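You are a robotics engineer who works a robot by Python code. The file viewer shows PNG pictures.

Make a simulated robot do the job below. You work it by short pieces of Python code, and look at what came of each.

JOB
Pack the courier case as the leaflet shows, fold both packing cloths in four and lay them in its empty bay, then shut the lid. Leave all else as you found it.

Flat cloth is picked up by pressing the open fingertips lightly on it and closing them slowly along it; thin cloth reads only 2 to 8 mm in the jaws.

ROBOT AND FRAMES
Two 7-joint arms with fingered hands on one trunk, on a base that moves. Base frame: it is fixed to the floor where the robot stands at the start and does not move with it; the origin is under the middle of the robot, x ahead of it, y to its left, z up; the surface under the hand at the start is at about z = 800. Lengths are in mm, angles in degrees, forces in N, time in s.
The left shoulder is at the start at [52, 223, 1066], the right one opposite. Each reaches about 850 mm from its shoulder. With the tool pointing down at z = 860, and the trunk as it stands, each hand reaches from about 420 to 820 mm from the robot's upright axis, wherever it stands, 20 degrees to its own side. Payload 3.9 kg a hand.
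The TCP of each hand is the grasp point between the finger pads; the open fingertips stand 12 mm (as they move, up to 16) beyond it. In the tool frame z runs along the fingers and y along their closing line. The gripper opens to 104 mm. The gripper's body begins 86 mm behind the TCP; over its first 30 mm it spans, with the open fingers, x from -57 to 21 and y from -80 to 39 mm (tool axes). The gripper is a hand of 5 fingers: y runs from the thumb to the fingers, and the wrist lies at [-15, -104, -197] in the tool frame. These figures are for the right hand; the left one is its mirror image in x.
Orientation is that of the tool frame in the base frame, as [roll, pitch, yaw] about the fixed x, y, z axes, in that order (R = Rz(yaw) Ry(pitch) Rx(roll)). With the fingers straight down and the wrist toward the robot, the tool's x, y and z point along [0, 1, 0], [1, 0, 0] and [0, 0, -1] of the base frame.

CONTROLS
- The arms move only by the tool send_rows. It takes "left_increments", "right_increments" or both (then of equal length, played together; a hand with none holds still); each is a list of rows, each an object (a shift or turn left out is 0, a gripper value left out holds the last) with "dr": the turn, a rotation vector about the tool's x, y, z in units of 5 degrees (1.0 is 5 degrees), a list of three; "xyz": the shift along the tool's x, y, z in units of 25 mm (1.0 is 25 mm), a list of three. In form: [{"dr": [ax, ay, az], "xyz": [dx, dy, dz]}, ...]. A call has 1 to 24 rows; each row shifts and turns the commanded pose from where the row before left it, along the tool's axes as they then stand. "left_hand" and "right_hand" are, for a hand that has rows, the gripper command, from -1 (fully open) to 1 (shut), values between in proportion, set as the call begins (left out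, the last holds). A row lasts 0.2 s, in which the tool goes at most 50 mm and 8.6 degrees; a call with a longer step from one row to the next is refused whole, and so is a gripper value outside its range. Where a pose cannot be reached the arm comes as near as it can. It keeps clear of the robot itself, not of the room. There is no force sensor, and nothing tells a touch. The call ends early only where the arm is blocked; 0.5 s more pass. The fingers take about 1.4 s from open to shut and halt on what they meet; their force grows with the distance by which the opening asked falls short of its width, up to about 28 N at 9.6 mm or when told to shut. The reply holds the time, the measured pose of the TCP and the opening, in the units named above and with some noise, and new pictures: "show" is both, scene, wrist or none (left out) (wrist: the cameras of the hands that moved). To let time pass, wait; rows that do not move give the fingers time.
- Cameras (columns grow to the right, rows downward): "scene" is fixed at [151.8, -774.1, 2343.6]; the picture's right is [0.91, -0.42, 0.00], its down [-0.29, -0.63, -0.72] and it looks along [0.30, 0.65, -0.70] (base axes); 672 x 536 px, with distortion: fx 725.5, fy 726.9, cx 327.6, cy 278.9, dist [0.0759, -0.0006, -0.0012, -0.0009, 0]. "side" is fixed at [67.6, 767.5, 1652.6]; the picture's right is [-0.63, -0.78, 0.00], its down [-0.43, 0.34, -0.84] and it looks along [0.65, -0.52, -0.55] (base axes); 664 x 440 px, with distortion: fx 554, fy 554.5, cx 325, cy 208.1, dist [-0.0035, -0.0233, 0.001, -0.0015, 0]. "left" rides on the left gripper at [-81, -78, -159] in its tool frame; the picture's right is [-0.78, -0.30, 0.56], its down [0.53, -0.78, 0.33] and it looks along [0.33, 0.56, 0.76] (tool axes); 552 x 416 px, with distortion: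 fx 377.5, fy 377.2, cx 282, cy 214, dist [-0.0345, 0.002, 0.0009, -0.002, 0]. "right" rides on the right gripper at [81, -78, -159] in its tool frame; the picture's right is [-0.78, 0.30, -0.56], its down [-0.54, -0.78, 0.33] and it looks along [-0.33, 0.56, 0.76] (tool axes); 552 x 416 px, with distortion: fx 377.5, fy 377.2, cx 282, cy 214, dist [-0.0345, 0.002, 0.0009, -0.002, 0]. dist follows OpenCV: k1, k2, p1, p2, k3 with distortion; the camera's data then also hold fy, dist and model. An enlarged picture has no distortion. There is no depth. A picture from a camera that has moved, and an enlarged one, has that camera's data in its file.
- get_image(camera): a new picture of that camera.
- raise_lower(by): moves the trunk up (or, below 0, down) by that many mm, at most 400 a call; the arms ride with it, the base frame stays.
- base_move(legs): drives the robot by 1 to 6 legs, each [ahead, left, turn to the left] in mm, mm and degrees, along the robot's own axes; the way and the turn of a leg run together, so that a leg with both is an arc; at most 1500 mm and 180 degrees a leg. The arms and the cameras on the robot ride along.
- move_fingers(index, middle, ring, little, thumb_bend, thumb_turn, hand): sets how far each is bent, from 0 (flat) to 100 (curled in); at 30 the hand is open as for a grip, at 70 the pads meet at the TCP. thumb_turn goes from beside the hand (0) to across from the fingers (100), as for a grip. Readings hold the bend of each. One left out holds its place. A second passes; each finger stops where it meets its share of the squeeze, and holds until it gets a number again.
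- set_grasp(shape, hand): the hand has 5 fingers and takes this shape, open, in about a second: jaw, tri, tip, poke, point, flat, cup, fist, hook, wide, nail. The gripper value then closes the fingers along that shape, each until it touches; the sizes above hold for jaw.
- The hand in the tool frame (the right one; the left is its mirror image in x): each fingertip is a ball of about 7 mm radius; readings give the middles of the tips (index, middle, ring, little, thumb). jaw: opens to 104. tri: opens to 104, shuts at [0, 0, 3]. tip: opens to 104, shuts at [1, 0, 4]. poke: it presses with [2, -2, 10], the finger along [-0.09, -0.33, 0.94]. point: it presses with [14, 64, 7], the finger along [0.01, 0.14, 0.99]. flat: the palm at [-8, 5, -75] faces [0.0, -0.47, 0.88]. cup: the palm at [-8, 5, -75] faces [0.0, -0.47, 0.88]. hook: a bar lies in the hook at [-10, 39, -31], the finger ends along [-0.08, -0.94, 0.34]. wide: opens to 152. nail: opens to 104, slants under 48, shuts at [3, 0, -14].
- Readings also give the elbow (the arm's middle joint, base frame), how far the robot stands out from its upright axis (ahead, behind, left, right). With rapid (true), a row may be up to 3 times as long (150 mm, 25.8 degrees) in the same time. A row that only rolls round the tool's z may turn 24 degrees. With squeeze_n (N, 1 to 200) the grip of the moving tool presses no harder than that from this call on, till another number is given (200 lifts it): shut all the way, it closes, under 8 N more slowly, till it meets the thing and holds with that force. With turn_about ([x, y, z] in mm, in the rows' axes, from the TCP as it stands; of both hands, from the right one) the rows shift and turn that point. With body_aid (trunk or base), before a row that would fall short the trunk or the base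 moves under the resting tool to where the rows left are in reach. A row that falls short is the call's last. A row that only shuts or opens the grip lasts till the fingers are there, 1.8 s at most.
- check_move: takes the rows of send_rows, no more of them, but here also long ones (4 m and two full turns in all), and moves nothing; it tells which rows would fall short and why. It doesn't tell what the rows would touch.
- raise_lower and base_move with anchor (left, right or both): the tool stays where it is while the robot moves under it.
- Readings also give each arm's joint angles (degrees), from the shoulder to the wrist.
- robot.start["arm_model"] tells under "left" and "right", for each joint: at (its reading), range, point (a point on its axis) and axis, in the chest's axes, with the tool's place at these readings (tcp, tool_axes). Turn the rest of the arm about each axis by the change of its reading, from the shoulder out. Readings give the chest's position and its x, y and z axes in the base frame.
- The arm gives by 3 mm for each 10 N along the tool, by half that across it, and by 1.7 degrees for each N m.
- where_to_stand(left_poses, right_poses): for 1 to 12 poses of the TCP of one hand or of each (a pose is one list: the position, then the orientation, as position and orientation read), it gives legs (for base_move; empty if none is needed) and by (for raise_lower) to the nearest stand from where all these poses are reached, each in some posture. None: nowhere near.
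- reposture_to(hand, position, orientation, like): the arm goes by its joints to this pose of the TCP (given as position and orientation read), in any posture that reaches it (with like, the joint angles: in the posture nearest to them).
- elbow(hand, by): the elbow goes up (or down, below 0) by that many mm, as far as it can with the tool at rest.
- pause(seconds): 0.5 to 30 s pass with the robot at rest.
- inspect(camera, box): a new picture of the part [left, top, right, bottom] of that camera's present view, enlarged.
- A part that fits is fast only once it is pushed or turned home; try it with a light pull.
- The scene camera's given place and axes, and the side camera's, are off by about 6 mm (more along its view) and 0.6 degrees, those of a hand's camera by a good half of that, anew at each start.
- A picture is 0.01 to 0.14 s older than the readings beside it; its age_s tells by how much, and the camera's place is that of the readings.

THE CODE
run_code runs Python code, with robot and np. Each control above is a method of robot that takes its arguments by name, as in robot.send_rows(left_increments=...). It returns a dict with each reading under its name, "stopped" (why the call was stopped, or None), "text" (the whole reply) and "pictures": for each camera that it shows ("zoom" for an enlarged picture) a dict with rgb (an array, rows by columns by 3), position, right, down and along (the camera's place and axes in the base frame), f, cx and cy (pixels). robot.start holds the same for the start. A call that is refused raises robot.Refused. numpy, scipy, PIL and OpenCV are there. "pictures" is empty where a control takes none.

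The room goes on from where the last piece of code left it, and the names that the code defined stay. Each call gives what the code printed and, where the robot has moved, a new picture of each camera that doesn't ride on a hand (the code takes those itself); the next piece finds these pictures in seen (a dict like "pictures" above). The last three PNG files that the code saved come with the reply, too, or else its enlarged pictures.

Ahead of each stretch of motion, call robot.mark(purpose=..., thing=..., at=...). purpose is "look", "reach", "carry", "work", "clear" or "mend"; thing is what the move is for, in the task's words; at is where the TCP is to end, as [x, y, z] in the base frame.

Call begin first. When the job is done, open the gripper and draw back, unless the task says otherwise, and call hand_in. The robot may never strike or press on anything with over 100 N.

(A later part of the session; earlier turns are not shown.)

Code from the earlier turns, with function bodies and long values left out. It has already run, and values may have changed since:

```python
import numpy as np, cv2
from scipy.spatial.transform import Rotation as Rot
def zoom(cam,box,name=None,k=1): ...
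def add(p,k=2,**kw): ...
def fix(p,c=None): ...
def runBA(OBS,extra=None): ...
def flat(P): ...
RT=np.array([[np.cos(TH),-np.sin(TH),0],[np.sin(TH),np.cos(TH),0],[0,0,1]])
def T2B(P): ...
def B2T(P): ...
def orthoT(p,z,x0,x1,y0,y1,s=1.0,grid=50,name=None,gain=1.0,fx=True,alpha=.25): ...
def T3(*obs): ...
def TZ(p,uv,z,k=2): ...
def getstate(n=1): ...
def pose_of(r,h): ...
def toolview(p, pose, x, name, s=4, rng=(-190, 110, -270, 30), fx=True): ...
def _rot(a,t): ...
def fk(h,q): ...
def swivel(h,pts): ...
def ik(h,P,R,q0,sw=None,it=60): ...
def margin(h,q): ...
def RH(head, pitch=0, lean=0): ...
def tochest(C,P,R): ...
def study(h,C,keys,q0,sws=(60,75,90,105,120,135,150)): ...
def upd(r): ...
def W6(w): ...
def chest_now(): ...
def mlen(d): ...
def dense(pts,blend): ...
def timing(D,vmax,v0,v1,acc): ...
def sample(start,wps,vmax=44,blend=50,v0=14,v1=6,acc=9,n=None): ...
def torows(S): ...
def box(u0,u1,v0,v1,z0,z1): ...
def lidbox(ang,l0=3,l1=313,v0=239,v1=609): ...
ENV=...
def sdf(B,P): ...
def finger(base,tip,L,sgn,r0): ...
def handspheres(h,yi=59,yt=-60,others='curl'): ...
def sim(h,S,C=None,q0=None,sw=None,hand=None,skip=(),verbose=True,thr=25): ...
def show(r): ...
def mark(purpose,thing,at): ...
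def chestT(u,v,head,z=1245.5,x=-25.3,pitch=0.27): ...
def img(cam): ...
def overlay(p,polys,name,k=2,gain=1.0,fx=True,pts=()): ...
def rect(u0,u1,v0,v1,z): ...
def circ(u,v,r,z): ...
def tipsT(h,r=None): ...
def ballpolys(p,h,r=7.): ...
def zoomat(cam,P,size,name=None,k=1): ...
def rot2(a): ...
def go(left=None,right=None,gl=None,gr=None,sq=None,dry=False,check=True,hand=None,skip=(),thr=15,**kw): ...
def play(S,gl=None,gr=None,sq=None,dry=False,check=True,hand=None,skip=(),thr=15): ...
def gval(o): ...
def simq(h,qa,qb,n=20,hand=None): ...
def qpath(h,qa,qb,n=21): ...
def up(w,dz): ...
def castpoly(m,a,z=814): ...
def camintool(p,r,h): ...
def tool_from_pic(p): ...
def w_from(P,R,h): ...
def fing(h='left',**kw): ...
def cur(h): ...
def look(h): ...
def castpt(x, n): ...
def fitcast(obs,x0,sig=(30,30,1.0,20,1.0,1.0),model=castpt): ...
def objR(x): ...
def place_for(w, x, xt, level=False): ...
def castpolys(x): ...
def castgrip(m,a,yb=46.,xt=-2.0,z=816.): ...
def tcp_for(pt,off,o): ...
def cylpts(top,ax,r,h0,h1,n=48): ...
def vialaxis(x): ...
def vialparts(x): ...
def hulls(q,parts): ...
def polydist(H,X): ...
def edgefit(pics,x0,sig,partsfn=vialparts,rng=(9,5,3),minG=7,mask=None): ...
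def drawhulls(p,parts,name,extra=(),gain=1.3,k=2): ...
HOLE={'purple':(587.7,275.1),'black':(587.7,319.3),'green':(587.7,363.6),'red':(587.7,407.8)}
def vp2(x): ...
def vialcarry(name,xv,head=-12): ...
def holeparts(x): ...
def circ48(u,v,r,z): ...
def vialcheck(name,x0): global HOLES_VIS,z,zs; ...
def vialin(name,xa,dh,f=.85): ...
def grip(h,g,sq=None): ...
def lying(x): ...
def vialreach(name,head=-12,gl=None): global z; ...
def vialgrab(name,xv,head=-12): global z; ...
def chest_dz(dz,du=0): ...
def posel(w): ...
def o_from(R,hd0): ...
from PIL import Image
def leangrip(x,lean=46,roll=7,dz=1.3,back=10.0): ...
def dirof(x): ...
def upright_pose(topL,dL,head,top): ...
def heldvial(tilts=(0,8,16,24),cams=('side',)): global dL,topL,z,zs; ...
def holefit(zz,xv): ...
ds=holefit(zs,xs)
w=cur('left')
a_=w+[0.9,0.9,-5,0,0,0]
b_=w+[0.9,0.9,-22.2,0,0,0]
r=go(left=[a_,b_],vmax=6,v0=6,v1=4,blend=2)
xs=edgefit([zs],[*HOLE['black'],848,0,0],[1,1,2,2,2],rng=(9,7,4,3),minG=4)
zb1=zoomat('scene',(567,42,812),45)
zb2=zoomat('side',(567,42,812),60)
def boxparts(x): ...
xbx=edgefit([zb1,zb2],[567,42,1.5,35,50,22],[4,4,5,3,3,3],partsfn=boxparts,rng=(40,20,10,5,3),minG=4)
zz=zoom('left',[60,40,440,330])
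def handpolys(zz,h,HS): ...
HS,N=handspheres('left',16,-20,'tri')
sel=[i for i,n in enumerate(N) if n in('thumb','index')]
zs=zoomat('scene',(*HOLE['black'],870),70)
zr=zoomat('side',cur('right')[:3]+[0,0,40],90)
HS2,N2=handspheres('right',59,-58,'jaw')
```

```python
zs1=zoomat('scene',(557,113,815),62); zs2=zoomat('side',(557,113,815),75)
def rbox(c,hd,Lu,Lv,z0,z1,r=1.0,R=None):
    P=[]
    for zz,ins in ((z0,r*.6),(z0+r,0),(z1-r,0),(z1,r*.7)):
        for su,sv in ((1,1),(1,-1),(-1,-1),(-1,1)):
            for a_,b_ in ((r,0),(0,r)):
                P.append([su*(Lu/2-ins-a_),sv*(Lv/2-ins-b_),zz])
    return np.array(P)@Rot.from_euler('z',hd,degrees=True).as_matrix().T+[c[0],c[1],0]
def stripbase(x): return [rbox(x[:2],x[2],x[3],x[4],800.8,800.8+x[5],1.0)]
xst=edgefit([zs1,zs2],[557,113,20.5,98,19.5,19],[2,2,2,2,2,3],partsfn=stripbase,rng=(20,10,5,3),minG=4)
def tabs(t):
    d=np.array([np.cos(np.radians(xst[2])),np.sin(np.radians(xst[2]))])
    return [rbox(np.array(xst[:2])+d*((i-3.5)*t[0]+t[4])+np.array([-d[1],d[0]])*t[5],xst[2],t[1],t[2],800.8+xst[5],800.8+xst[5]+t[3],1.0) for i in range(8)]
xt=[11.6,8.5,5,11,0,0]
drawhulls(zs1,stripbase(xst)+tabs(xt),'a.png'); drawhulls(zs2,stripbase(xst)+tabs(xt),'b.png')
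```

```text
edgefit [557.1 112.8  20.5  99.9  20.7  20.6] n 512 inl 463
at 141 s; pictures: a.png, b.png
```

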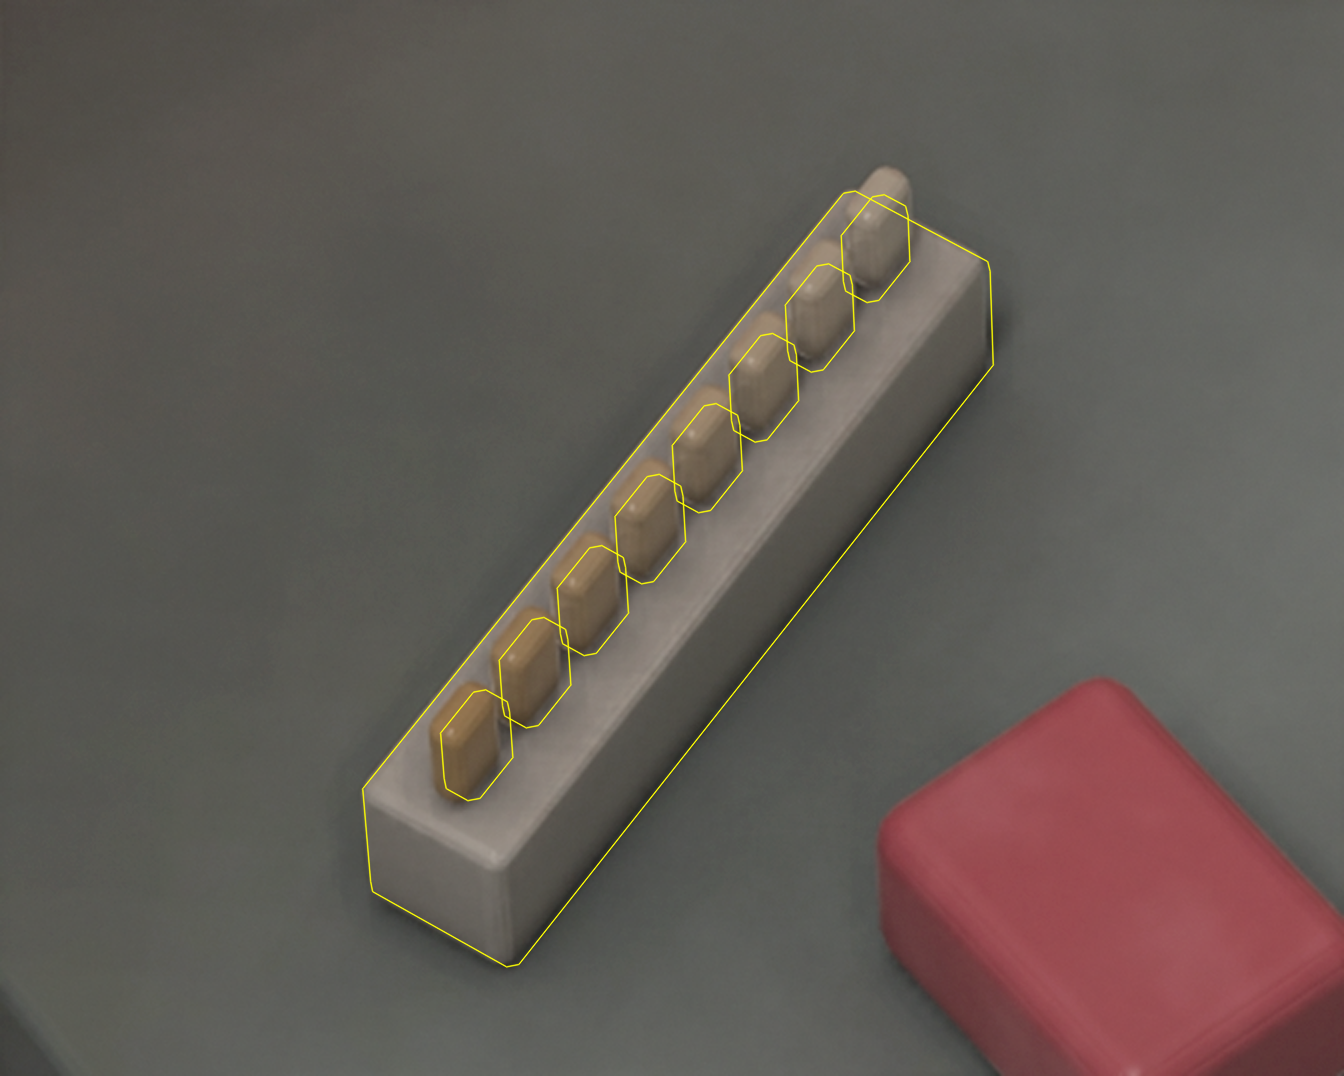

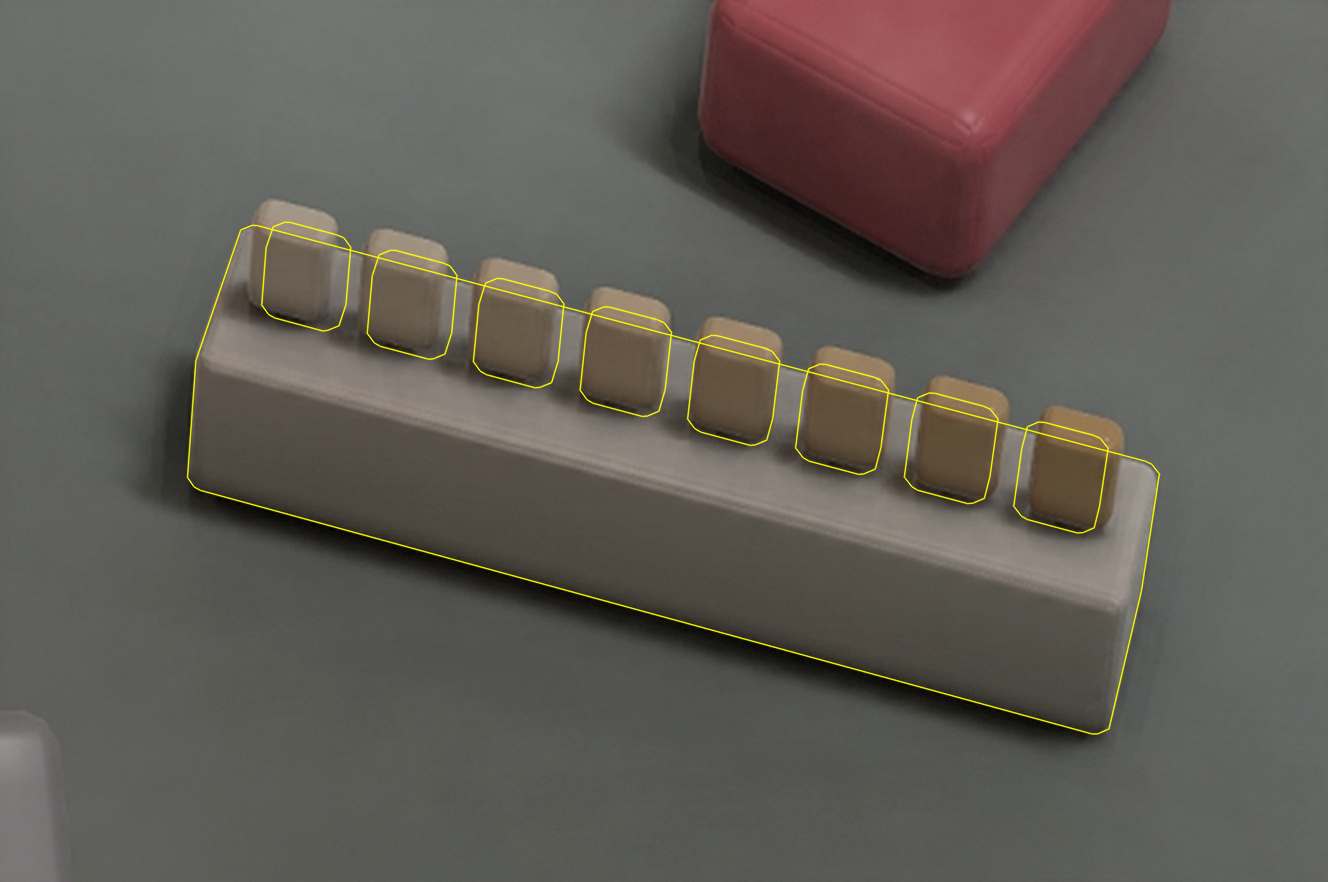

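```python
AM=robot.start['arm_model']
print([j['range'] for j in AM['left']['joints']] if 'joints' in AM['left'] else AM['left'].keys())
print([j['range'] for j in AM['right']['joints']] if 'joints' in AM['right'] else None)
rng=np.random.default_rng(0)
def postures(h,w,C=None,sws=(60,75,90,105,120,135),n=8):
    C=C or chest_now(); P,R=W6(w); lo,hi=np.array([j['range'] for j in AM[h]['joints']]).T; out=[]
    for sw in sws:
        best=None
        for k in range(n):
            q,e=ik(h,*tochest(C,P,R),lo+(hi-lo)*rng.uniform(.15,.85,7),sw)
            if e>5e-3: continue
            for j in range(7):
                c=(lo[j]+hi[j])/2; q[j]=(q[j]-c+180)%360-180+c
            m=margin(h,q).min()
            if m>0 and not any(np.abs(q-o[2]).max()<3 for o in out): out.append((sw,round(float(m)),np.round(q)))
    return out
for nm,w in (('box pick',[567.5,62,824,-88,0,0]),('box place',[528,303,833,-90,0,0]),('strip pick -159',[557,113,821,-159.5,0,0]),('strip place +90',[528,376,829,90,0,0]),('strip pick tabs',[557,113,834,-69.5,0,0]),('strip place tabs',[528,376,842,0,0,0])):
    print(nm); [print('  ',o) for o in postures('left',np.array(w,float))]
```

```text
dict_keys(['at', 'range', 'point', 'axis', 'slides', 'tcp', 'tool_axes'])
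None
box pick
Traceback (most recent call last):
  File "code111", line 18, in <module>
    print(nm); [print('  ',o) for o in postures('left',np.array(w,float))]
                                       ~~~~~~~~^^^^^^^^^^^^^^^^^^^^^^^^^^
  File "code111", line 6, in postures
    C=C or chest_now(); P,R=W6(w); lo,hi=np.array([j['range'] for j in AM[h]['joints']]).T; out=[]
                                                                       ~~~~~^^^^^^^^^^
KeyError: 'joints'
at 141 s; pictures: none, as the robot has not moved
```

```python
print(AM['left']['range'],AM['right']['range'])
def postures(h,w,C=None,sws=(60,75,90,105,120,135),n=8):
    C=C or chest_now(); P,R=W6(w); lo,hi=np.array(AM[h]['range'],float).T; out=[]
    for sw in sws:
        for k in range(n):
            q,e=ik(h,*tochest(C,P,R),lo+(hi-lo)*rng.uniform(.15,.85,7),sw)
            if e>5e-3: continue
            q=np.array(q)
            for j in range(7):
                c=(lo[j]+hi[j])/2; q[j]=(q[j]-c+180)%360-180+c
            m=margin(h,q).min()
            if m>0 and not any(np.abs(q-o[2]).max()<3 for o in out): out.append((sw,round(float(m)),np.round(q)))
    return out
for nm,w in (('box pick',[567.5,62,824,-88,0,0]),('box place',[528,303,833,-90,0,0]),('strip pick -159',[557,113,821,-159.5,0,0]),('strip place +90',[528,376,829,90,0,0]),('strip pick tabs',[557,113,834,-69.5,0,0]),('strip place tabs',[528,376,842,0,0,0])):
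    print(nm); [print('  ',o) for o in postures('left',np.array(w,float))]
```

```text
[[-66.0, 170.0], [-23.0, 147.0], [-147.0, 147.0], [2.0, 144.0], [-164.0, 164.0], [-115.0, 115.0], [-172.0, 172.0]] [[-66.0, 170.0], [-23.0, 147.0], [-147.0, 147.0], [2.0, 144.0], [-164.0, 164.0], [-115.0, 115.0], [-172.0, 172.0]]
box pick
   (60, 30, array([  30.,   39.,  -57.,  109., -112.,   62.,  142.]))
   (60, 35, array([ 30.,  39., -57., 109.,  68., -62., -38.]))
   (75, 35, array([ 44.,  44., -76., 109.,  73., -50., -33.]))
   (75, 25, array([  44.,   44.,  -76.,  109., -107.,   50.,  147.]))
   (90, 35, array([ 61.,  44., -96., 109.,  78., -38., -28.]))
   (90, 20, array([  61.,   44.,  -96.,  109., -103.,   38.,  152.]))
   (105, 31, array([  76.,   41., -116.,  109.,   82.,  -26.,  -24.]))
   (105, 16, array([  76.,   41., -116.,  109.,  -98.,   26.,  156.]))
   (120, 12, array([  88.,   34., -133.,  109.,  -94.,   13.,  160.]))
   (120, 14, array([  88.,   34., -133.,  109.,   87.,  -13.,  -20.]))
   (135, 0, array([  97.,   25., -147.,  109.,   88.,   -0.,  -13.]))
   (135, 0, array([  97.,   25., -147.,  109.,  -94.,    0.,  169.]))
   (135, 0, array([  97.,   25., -147.,  109.,  133.,   -0.,  -58.]))
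box place
   (60, 30, array([ -7.,  48.,  -1., 106., -96.,  85., 102.]))
   (60, 30, array([ -7.,  48.,  -1., 106.,  84., -85., -78.]))
   (75, 38, array([ -5.,  60., -12., 106.,  92., -73., -78.]))
   (75, 38, array([ -5.,  60., -12., 106., -88.,  73., 102.]))
   (90, 38, array([  5.,  70., -31., 106., 101., -61., -79.]))
   (90, 38, array([  5.,  70., -31., 106., -79.,  61., 101.]))
   (105, 38, array([ 39.,  78., -73., 106., -68.,  49.,  96.]))
   (105, 38, array([ 39.,  78., -73., 106., 112., -49., -84.]))
   (120, 16, array([  89.,   75., -131.,  106.,  127.,  -38.,  -93.]))
   (120, 16, array([  89.,   75., -131.,  106.,  -53.,   38.,   87.]))
strip pick -159
   (60, 14, array([  42.,   29.,  -62.,   90.,   85., -101., -106.]))
   (60, 14, array([ 42.,  29., -62.,  90., -95., 101.,  74.]))
   (75, 25, array([ 53.,  33., -79.,  90., -85.,  90.,  74.]))
   (75, 25, array([  53.,   33.,  -78.,   90.,   95.,  -90., -106.]))
   (90, 36, array([  65.,   33.,  -96.,   90.,  105.,  -79., -108.]))
   (90, 36, array([ 65.,  33., -96.,  90., -75.,  79.,  72.]))
   (105, 34, array([  77.,   30., -113.,   90.,  -63.,   69.,   68.]))
   (105, 34, array([  77.,   30., -113.,   90.,  117.,  -69., -112.]))
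   (120, 18, array([  87.,   25., -129.,   90.,  -50.,   60.,   62.]))
   (120, 18, array([  87.,   25., -129.,   90.,  130.,  -60., -118.]))
   (135, 4, array([  94.,   18., -143.,   90.,  -34.,   53.,   52.]))
   (135, 4, array([  94.,   18., -143.,   90.,  146.,  -53., -128.]))
strip place +90
   (75, 3, array([  12.,   58.,  -43.,  121.,   23., -112.,  135.]))
   (75, 3, array([  12.,   58.,  -43.,  121., -157.,  112.,  -45.]))
   (90, 10, array([  34.,   65.,  -71.,  121., -146.,  105.,  -33.]))
   (90, 10, array([  34.,   65.,  -71.,  121.,   34., -105.,  147.]))
   (105, 14, array([  65.,   65., -107.,  121.,   42.,  -97.,  158.]))
   (105, 18, array([  65.,   65., -107.,  121., -138.,   97.,  -22.]))
   (120, 5, array([  88.,   59., -136.,  121.,   49.,  -87.,  167.]))
   (120, 11, array([  88.,   59., -136.,  121., -131.,   87.,  -13.]))
strip pick tabs
   (60, 25, array([ 16.,  46., -44., 119.,  57., -60., -22.]))
   (60, 14, array([  16.,   46.,  -44.,  119., -123.,   60.,  158.]))
   (75, 25, array([ 32.,  53., -64., 119.,  59., -49., -14.]))
   (75, 6, array([  32.,   53.,  -64.,  119., -121.,   49.,  166.]))
   (90, 25, array([ 53.,  56., -90., 119.,  58., -37.,  -3.]))
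   (105, 3, array([  74.,   53., -115.,  119., -128.,   26., -169.]))
   (105, 25, array([  74.,   53., -115.,  119.,   52.,  -26.,   11.]))
   (120, 11, array([  90.,   46., -136.,  119.,   34.,  -17.,   38.]))
   (120, 11, array([  90.,   46., -136.,  119., -146.,   17., -142.]))
strip place tabs
   (60, 18, array([-34.,  37.,  20., 126.,  37., -59.,   9.]))
   (60, 1, array([ -34.,   37.,   20.,  126., -143.,   59., -171.]))
   (75, 14, array([ -40.,   49.,   16.,  126., -145.,   51., -158.]))
   (75, 18, array([-40.,  49.,  16., 126.,  35., -51.,  22.]))
   (90, 18, array([-46.,  62.,  14., 126.,  30., -44.,  38.]))
   (105, 12, array([-54.,  74.,  14., 126.,  21., -38.,  57.]))
   (105, 5, array([ -54.,   74.,   13.,  126., -159.,   38., -123.]))
   (120, 9, array([  90.,   94., -138.,  126.,    8.,  -34.,   80.]))
   (135, 18, array([-40., 100., -16., 126.,  -7., -34., 105.]))
at 141 s; pictures: none, as the robot has not moved
```

```python
ENV['vblack2']=box(574.8,600.6,306.4,332.2,800,848)
ENV['strip']=box(505,610,86,140,800,835)
gx=tcp_for([xbx[0],xbx[1],819.6],[-6,23,3.5],np.array([xbx[2]-90,0,0])); print(gx)
w=cur('left'); a=w+[0,6,45,0,0,4]; m=np.r_[572,150,905,-70,0,-3]; pre=up(gx,42)
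wps=[a,m,pre]; kw=dict(vmax=44,v0=12,v1=8,acc=11,blend=40)
go(left=wps,dry=True,hand={'left':handspheres('left',28,-29,'tri')},thr=18,skip=('vblack2','foam'),**kw)
# whole later chain, reach only
gs=tcp_for([xst[0],xst[1],816.5],[-6,0,3.5],np.array([xst[2],0,0]))
ps=tcp_for([528.55,376.15,825],[-6,0,3.5],np.array([90.,0,0]))
pb=tcp_for([528.3,282.15,829],[-6,23,3.5],np.array([-90.,0,0]))
S=np.vstack([sample(w,[a,m,pre,gx],n=5),sample(gx,[up(gx,80),up(pb,70),pb],n=4)[1:],sample(pb,[up(pb,70),up(gs,80),gs],n=7)[1:],sample(gs,[up(gs,80),up(ps,70),ps],n=7)[1:]])
print(robot.check_move(left_increments=torows(S))['text'][:800])
```

```text
[572.8  64.5 823.1 -88.3   0.    0. ]
left n=12 margin(-5, 'j3', 2) fails[] q_end [  94   37 -132  113   94  -17  -25] {'vpurple2/index': (13.4, 0), 'vgreen2/thumb': (16.4, 0), 'vgreen2/curled': (8.7, 0), 'castgrey/index': (11.6, 0), 'castgrey/middle': (3.1, 0)}
every row is in reach
left fingertips at the last pose, as now bent (base frame): [[542.0, 165.0, 860.0], [558.0, 170.0, 860.0], [571.0, 193.0, 930.0], [581.0, 197.0, 934.0], [541.0, 201.0, 861.0]]
every row is in reach
left fingertips at the last pose, as now bent (base frame): [[438.0, 494.0, 823.0], [422.0, 490.0, 823.0], [408.0, 468.0, 893.0], [398.0, 463.0, 897.0], [438.0, 458.0, 824.0]]
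at 141 s; pictures: scene, side
```

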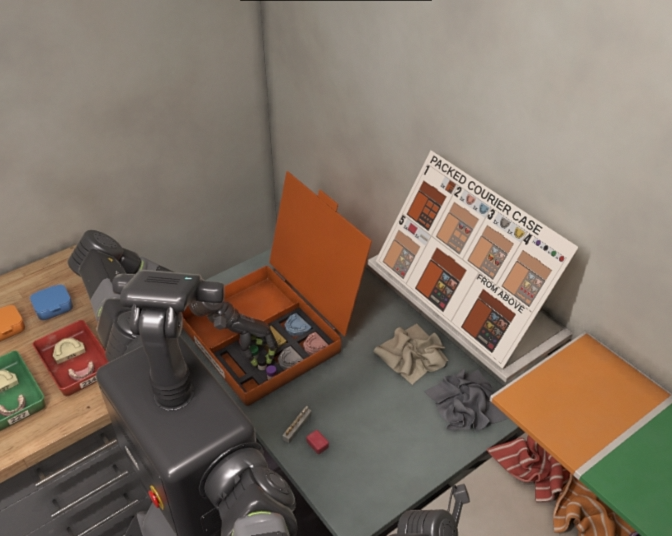

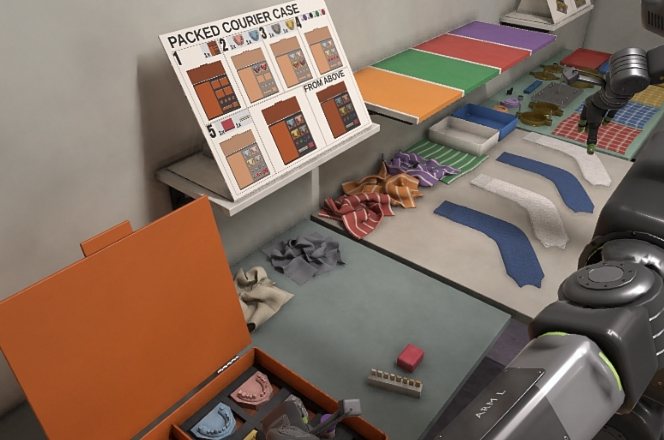

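```python
mark('clear','black vial',a)
r=grip('left',gval(38),10)
mark('reach','red box',gx)
r=go(left=wps,**kw)
r=fing('left',index=27,middle=95,ring=96,little=97,thumb_bend=58,thumb_turn=97)
p=look('left'); print(cur('left'))
z=zoomat('left',(567.5,41.3,815),170)
x1=edgefit([z],xbx,[3,3,2,.1,.1,.1],partsfn=boxparts,rng=(14,8,5,3),minG=3); drawhulls(z,boxparts(x1),'a.png',ballpolys(z,'left',6.5))
zs=zoomat('scene',(560,340,830),110,name='b.png',k=2)
```

```text
t 142.4 None open 38.0 [-9.  26.   4.2] [ -0.5 -27.1   3.2]
t=145.8 rows=12 stopped=None
 left: [572.5  63.9 864.3 -88.2  -0.2  -0.1] err [-0.3 -0.6 -0.8  0.1 -0.2 -0.1] open 38.1 q [  84   42 -118  113   86  -27  -23] sw 107 elbow [ 506.6  419.2 1206.9]
t 147.1 stopped None index [-5.6 47.1  4.4] middle [11.   6.2 -4.5] thumb [ -3.9 -26.5   3.1] bend [39.0, 72.0, 96.0, 97.0, 56.0, 99.0] open 57.7 pose [572.5  64.1 864.4 -88.2  -0.2  -0.1]
[572.1  64.7 864.9 -88.3  -0.   -0.1]
edgefit [567.1  41.    1.7  34.5  48.3  25.5] n 216 inl 205
at 147 s; pictures: scene, side, a.png, b.png
```

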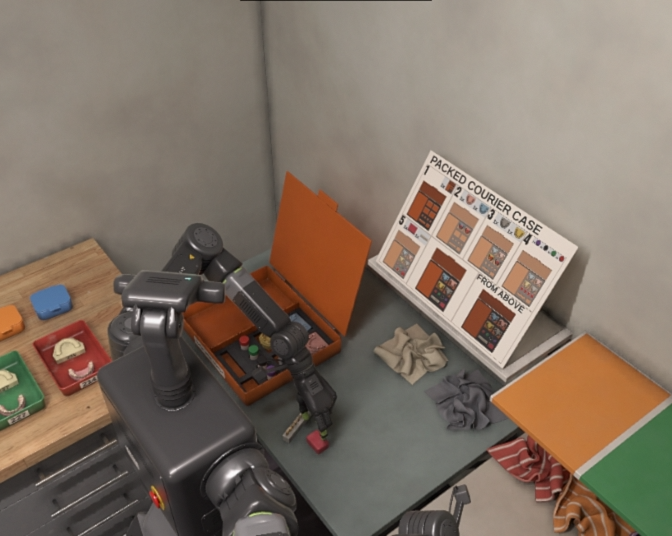

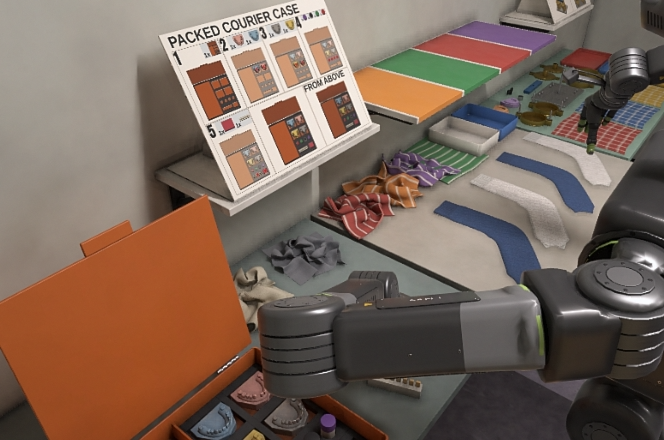

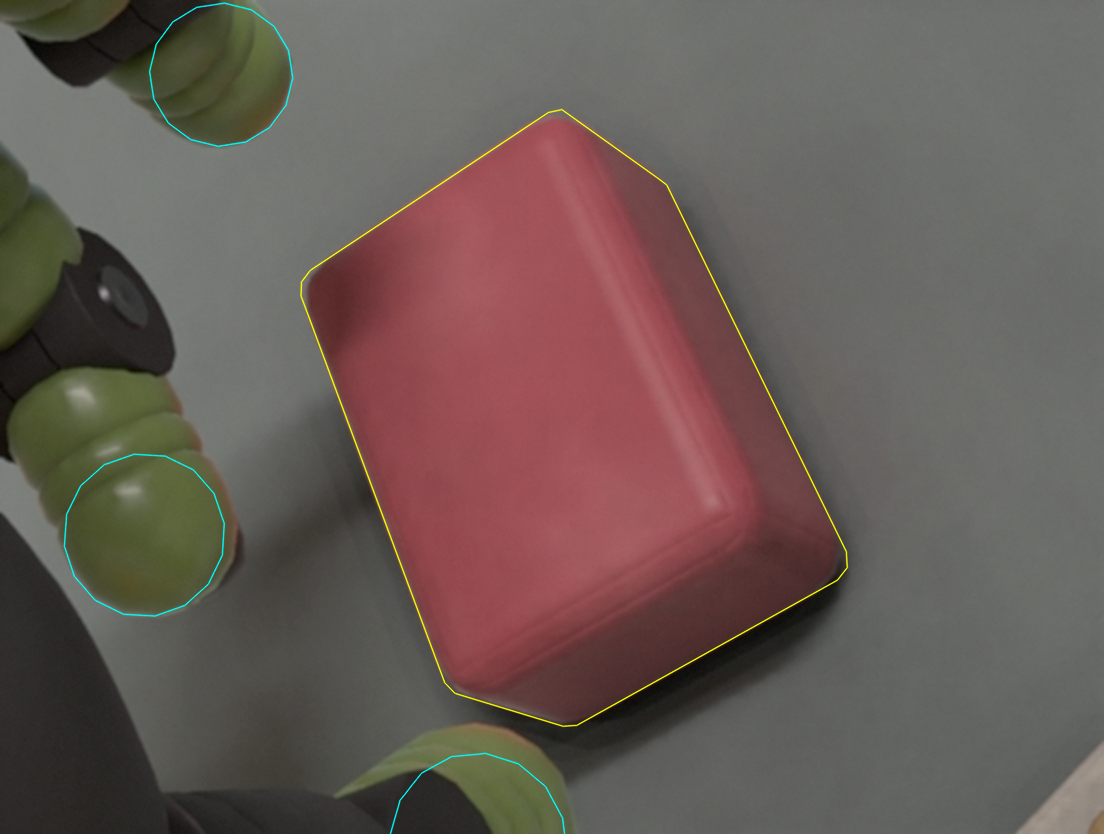

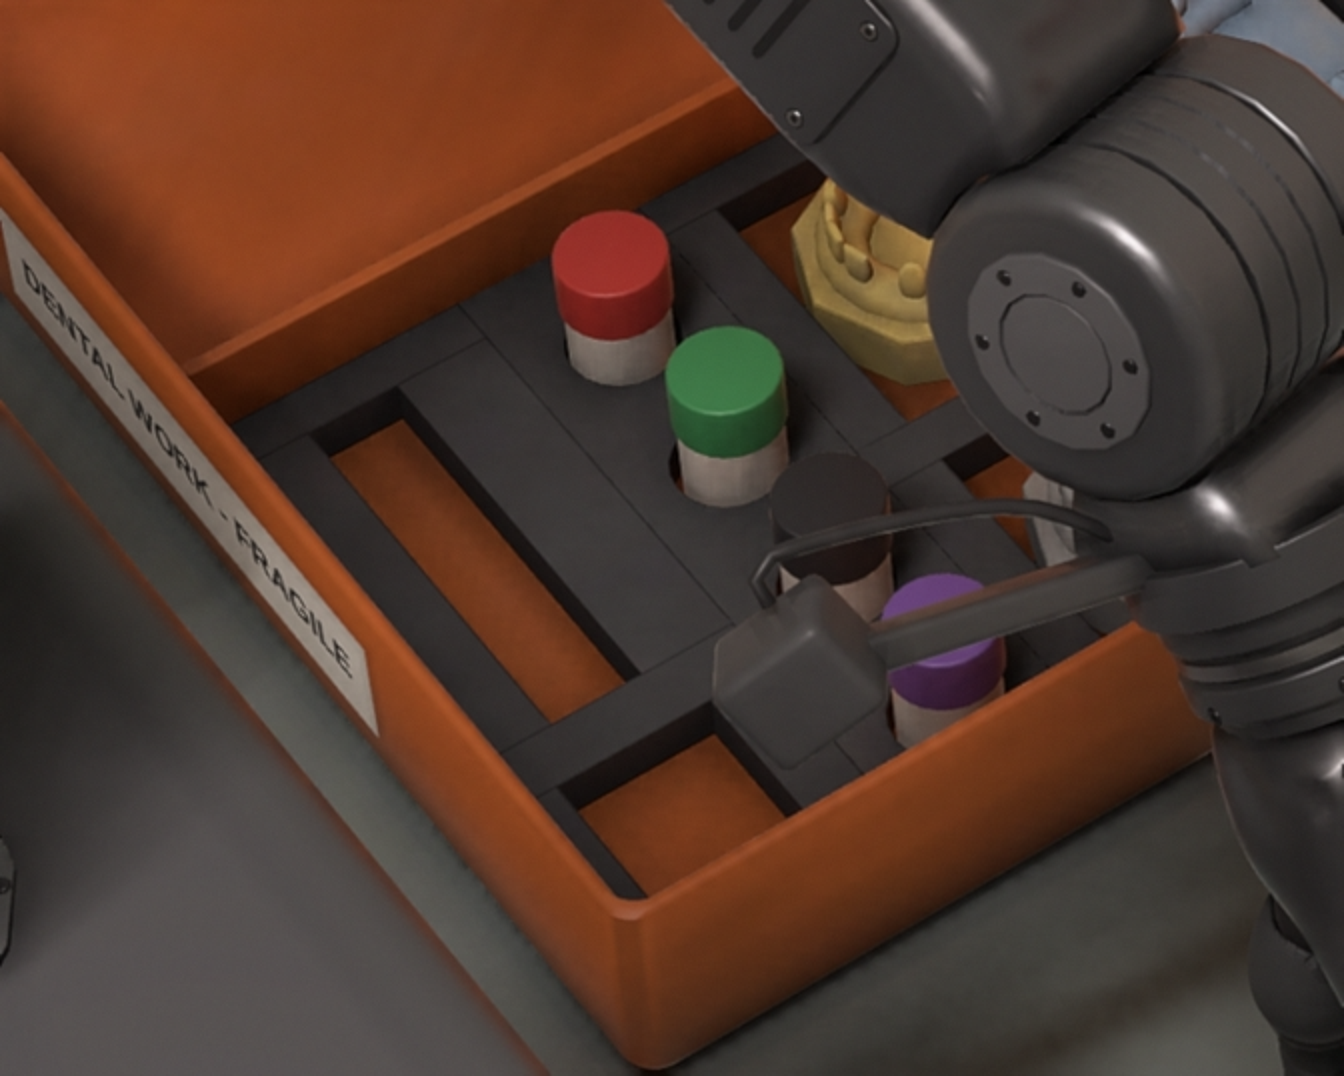

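```python
r=robot.get_image(camera='left'); print(r['text'][:900])
Image.fromarray(r['pictures']['left']['rgb']).resize((1104,832)).save('a.png')
```

```text
taken
at 147 s; pictures: a.png
```

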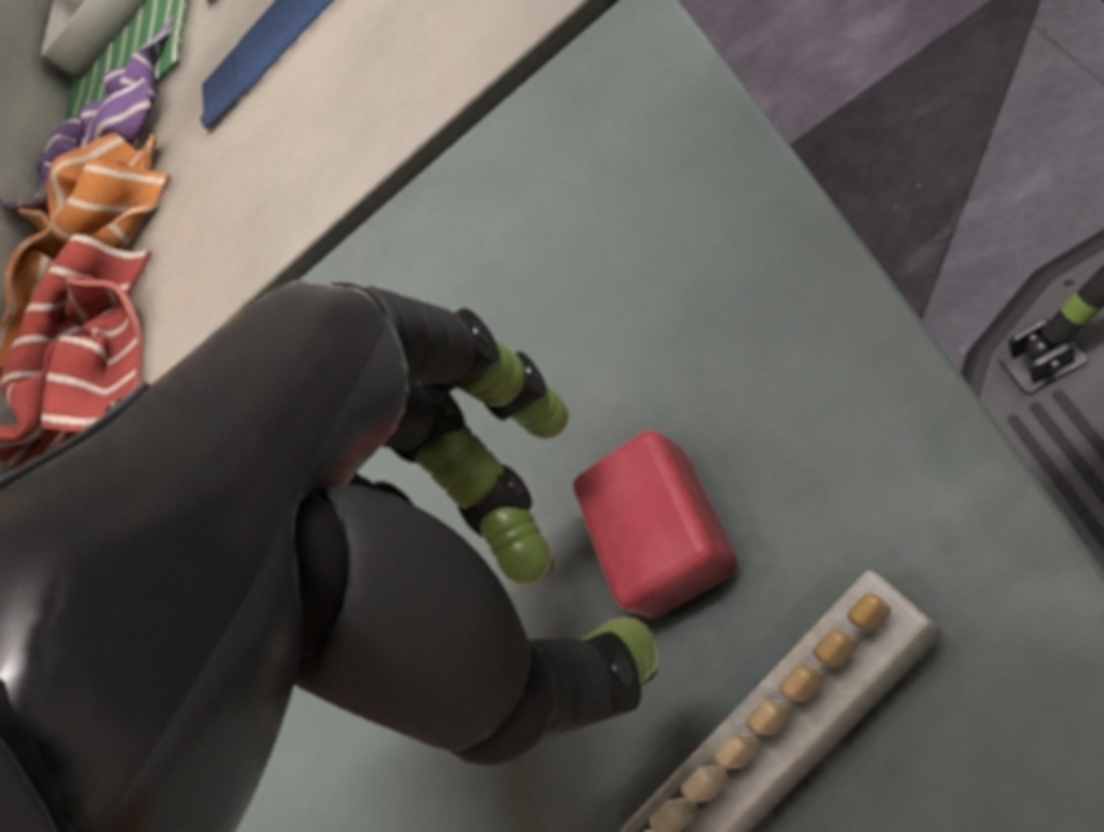

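```python
xm=np.array(xbx)*.4+np.array(x1)*.6
gx=tcp_for([xm[0],xm[1],819.6],[-5.5,23,3.5],np.array([xm[2]-90,0,0])); print(gx)
r=go(left=[up(gx,22)],vmax=4,v0=4,v1=4); print(r['left_bend'],r['left_fingertips'])
```

```text
[572.1  64.3 823.1 -88.3   0.    0. ]
t=148.7 rows=5 stopped=None
 left: [572.1  63.9 844.  -88.3   0.    0.4] err [-0.  -0.4 -1.1  0.   0.   0.4] open 66.9 q [  81   42 -119  111   85  -25  -24] sw 107 elbow [ 504.9  420.4 1194.4]
[33.0, 84.0, 96.0, 97.0, 50.0, 100.0] [[-5.9, 56.6, 3.0], [9.5, -14.0, -24.5], [24.1, -13.8, -56.3], [35.1, -11.7, -63.4], [-3.9, -26.5, 3.1]]
at 149 s; pictures: scene, side
```

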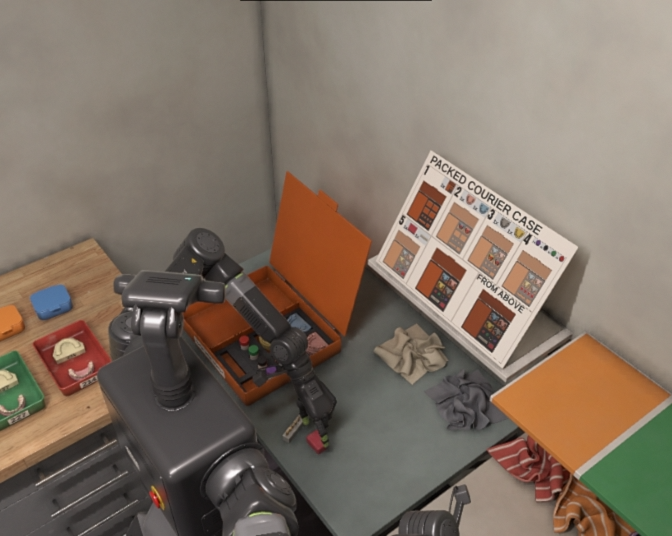

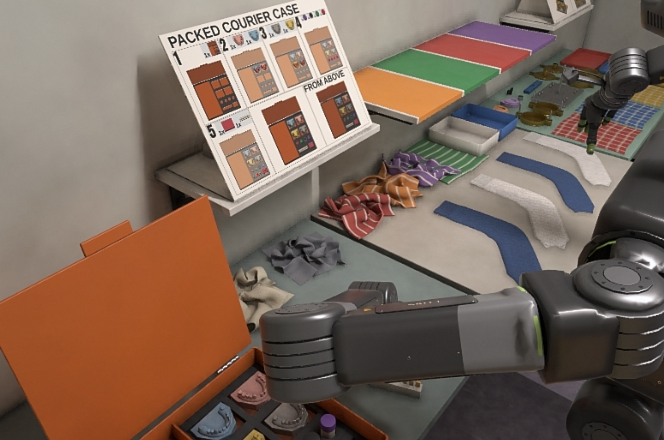

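```python
gx=tcp_for([xm[0],xm[1],819.6],[-5,22,3.3],np.array([xm[2]-90,0,0]))
r=go(left=[gx],vmax=8,v0=6,v1=4); print(r['left_bend'],r['left_fingertips'])
p=look('left'); print(cur('left'))
z=zoomat('left',(567.5,41.3,815),190)
x2=edgefit([z],xm,[3,3,2,.1,.1,.1],partsfn=boxparts,rng=(14,8,5,3),minG=3); drawhulls(z,boxparts(x2),'a.png',ballpolys(z,'left',6.5))
P,R=W6(cur('left')); print('box in tool',R.T@(np.array([x2[0],x2[1],825.6])-P))
zs=zoomat('scene',(567,45,830),70); drawhulls(zs,boxparts(x2),'b.png',ballpolys(zs,'left',6.5))
```

```text
t=149.8 rows=3 stopped=None
 left: [572.5  64.1 822.7 -88.2   0.1  -0.3] err [ 0.9  0.8 -0.2  0.1  0.1 -0.3] open 72.7 q [  78   40 -119  108   86  -24  -26] sw 108 elbow [ 508.2  415.1 1181.8]
[27.0, 89.0, 96.0, 97.0, 50.0, 100.0] [[-7.0, 61.6, 1.6], [8.9, -17.7, -35.1], [24.1, -13.8, -56.3], [35.1, -11.7, -63.4], [-3.9, -26.5, 3.1]]
[571.6  63.5 824.  -88.3   0.2  -0.4]
edgefit [567.4  40.    1.6  34.4  48.4  25.3] n 223 inl 207
box in tool [-4.9 23.3 -1.5]
at 150 s; pictures: scene, side, a.png, b.png
```

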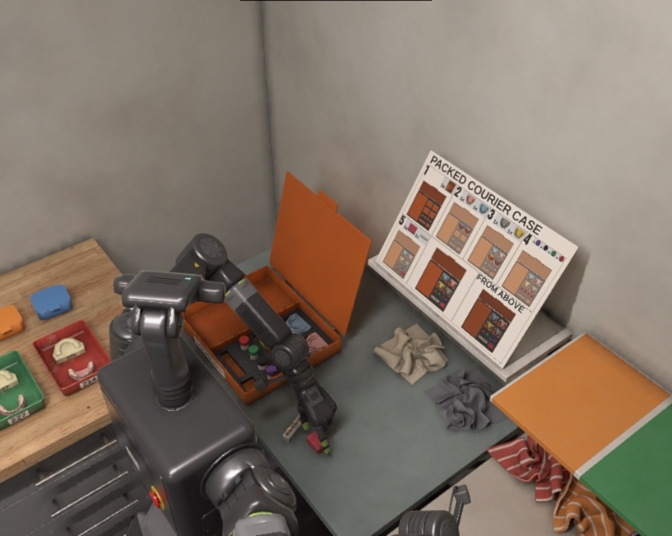

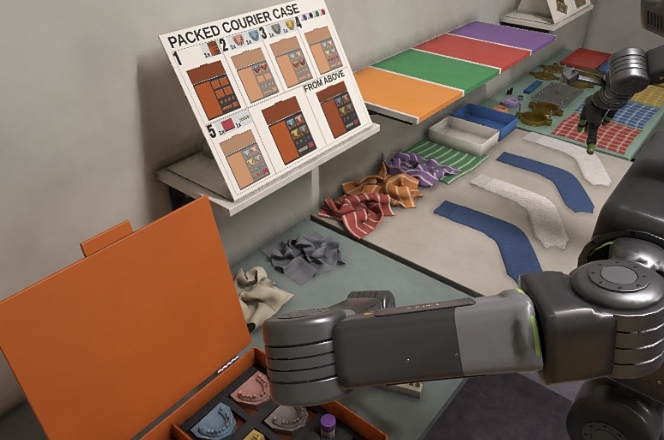

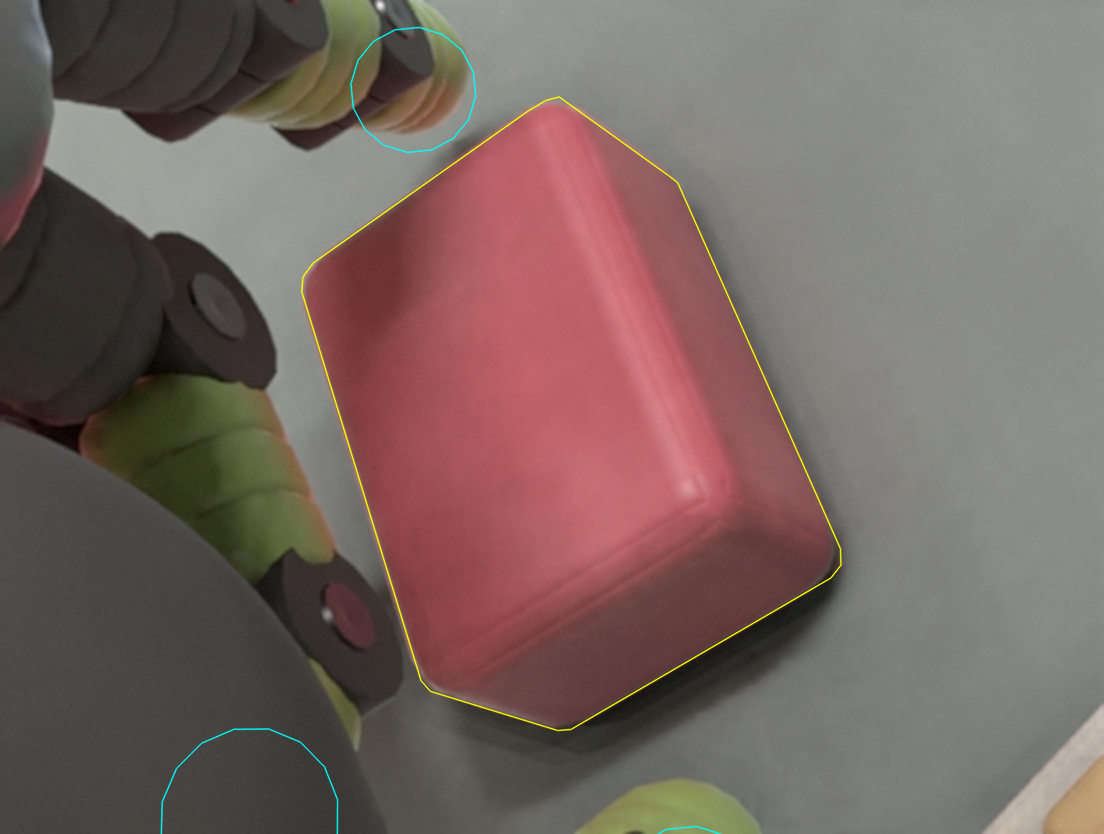

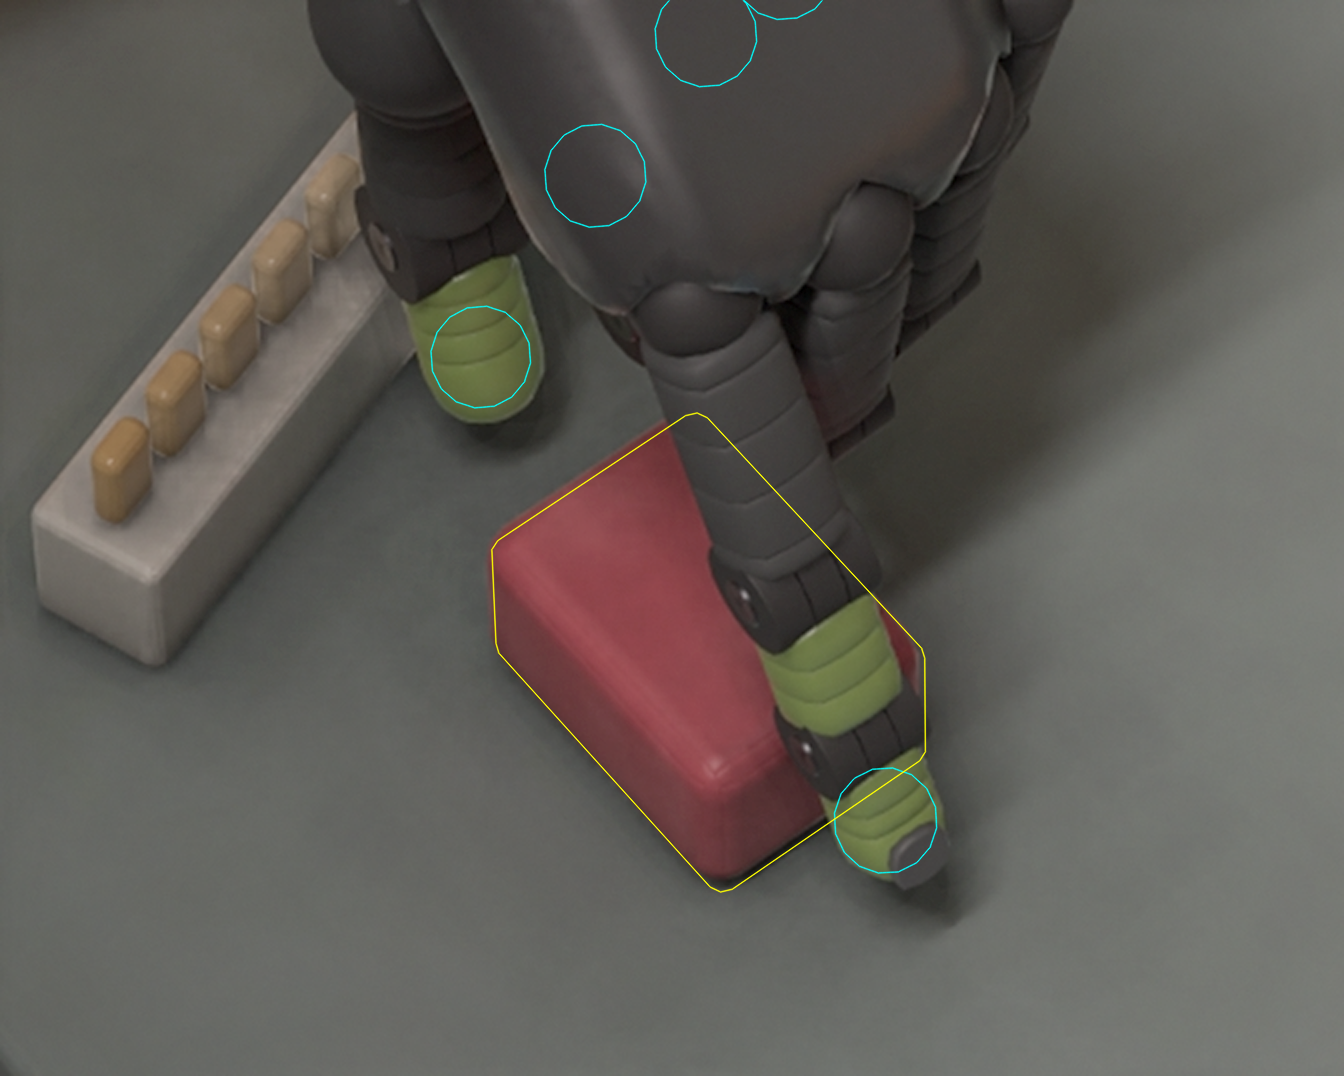

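```python
w=cur('left'); r=play({'left':np.array([w,up(w,-1.6)])})
r=fing('left',index=43,thumb_bend=76)
p=look('left'); print(cur('left'))
z=zoomat('left',(567.5,41.3,815),190)
x3=edgefit([z],x2,[3,3,3,.1,.1,.1],partsfn=boxparts,rng=(14,8,5,3),minG=3); drawhulls(z,boxparts(x3),'a.png',ballpolys(z,'left',6.5))
P,R=W6(cur('left')); print('box in tool',R.T@(np.array([x3[0],x3[1],825.6])-P))
```

```text
t=150.6 rows=1 stopped=None
 left: [572.9  62.3 822.3 -88.3   0.2  -0.3] err [ 1.3 -1.3 -0.1 -0.   0.   0.1] open 71.2 q [  78   40 -119  108   86  -24  -26] sw 108 elbow [ 508.3  415.1 1181.6]
t 151.9 stopped None index [-7.3 65.2 -0.6] middle [  9.2 -12.7 -46.6] thumb [-6.1  0.3 -1. ] bend [25.0, 94.0, 96.0, 97.0, 74.0, 99.0] open 49.1 pose [572.9  62.4 822.2 -88.3   0.1  -0.3]
[571.8  63.5 821.5 -88.3   0.2  -0.4]
edgefit [564.9  40.2   2.2  34.1  48.4  25.3] n 105 inl 94
box in tool [-7.6 23.  -4. ]
at 152 s; pictures: scene, side, a.png
```

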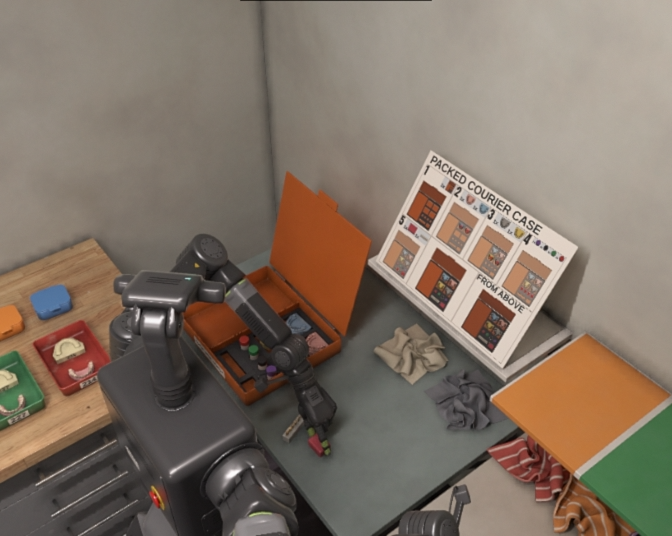

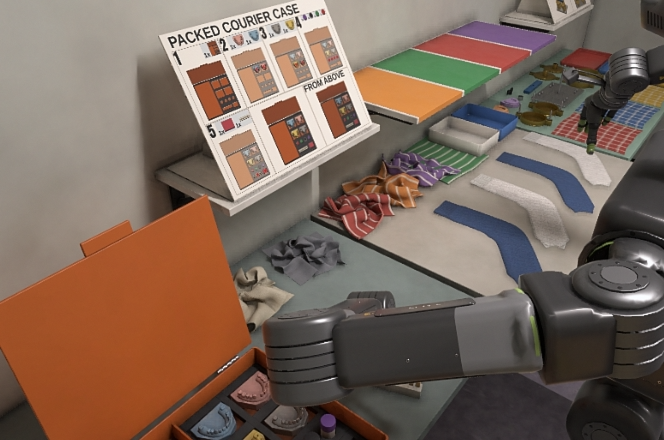

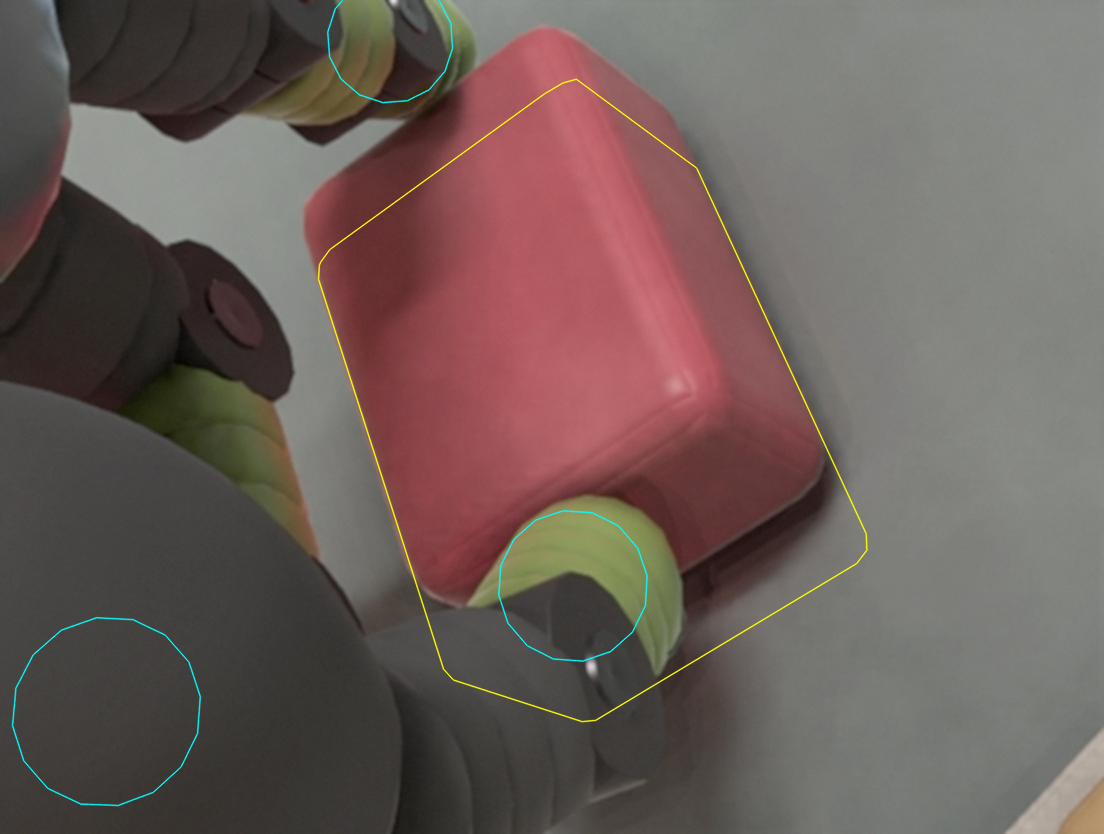

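```python
def rbox6(c,rpy,L,r):
    dirs=np.array([[np.cos(e)*np.cos(a),np.cos(e)*np.sin(a),np.sin(e)] for e in np.radians([0,30,60,90]) for a in np.radians([0,30,60,90])])
    P=np.vstack([(np.array(L)/2-r+dirs*r)*s for s in [[a,b,c_] for a in(1,-1) for b in (1,-1) for c_ in (1,-1)]])
    return P@Rot.from_euler('xyz',rpy,degrees=True).as_matrix().T+c
bf=edgefit([zb1,zb2],[567.5,41.3,1.7,35,49,25,3.5],[2,2,2,2,2,2,1.5],partsfn=lambda x:[rbox6([x[0],x[1],800.6+x[5]/2],[0,0,x[2]],x[3:6],x[6])],rng=(8,5,3),minG=4)
BL=bf[3:6]; BR=bf[6]
def box6(x): return [rbox6(x[:3],x[3:6],BL,BR)]
zs=zoomat('scene',(567,35,820),60)
x3=edgefit([z,zs],[567,31,814,3,0,1.7],[3,3,3,5,5,4],partsfn=box6,rng=(25,14,8,5,3),minG=3)
drawhulls(z,box6(x3),'a.png',ballpolys(z,'left',6.5)); drawhulls(zs,box6(x3),'b.png',ballpolys(zs,'left',6.5))
P,R=W6(cur('left')); print('box centre in tool',R.T@(np.array(x3[:3])-P))
```

```text
edgefit [567.5  41.3   1.8  35.5  49.7  25.3   4.2] n 499 inl 484
edgefit [565.5  31.8 813.2   1.6   0.4   3. ] n 319 inl 236
box centre in tool [-7.2 31.4  8.5]
at 152 s; pictures: a.png, b.png
```

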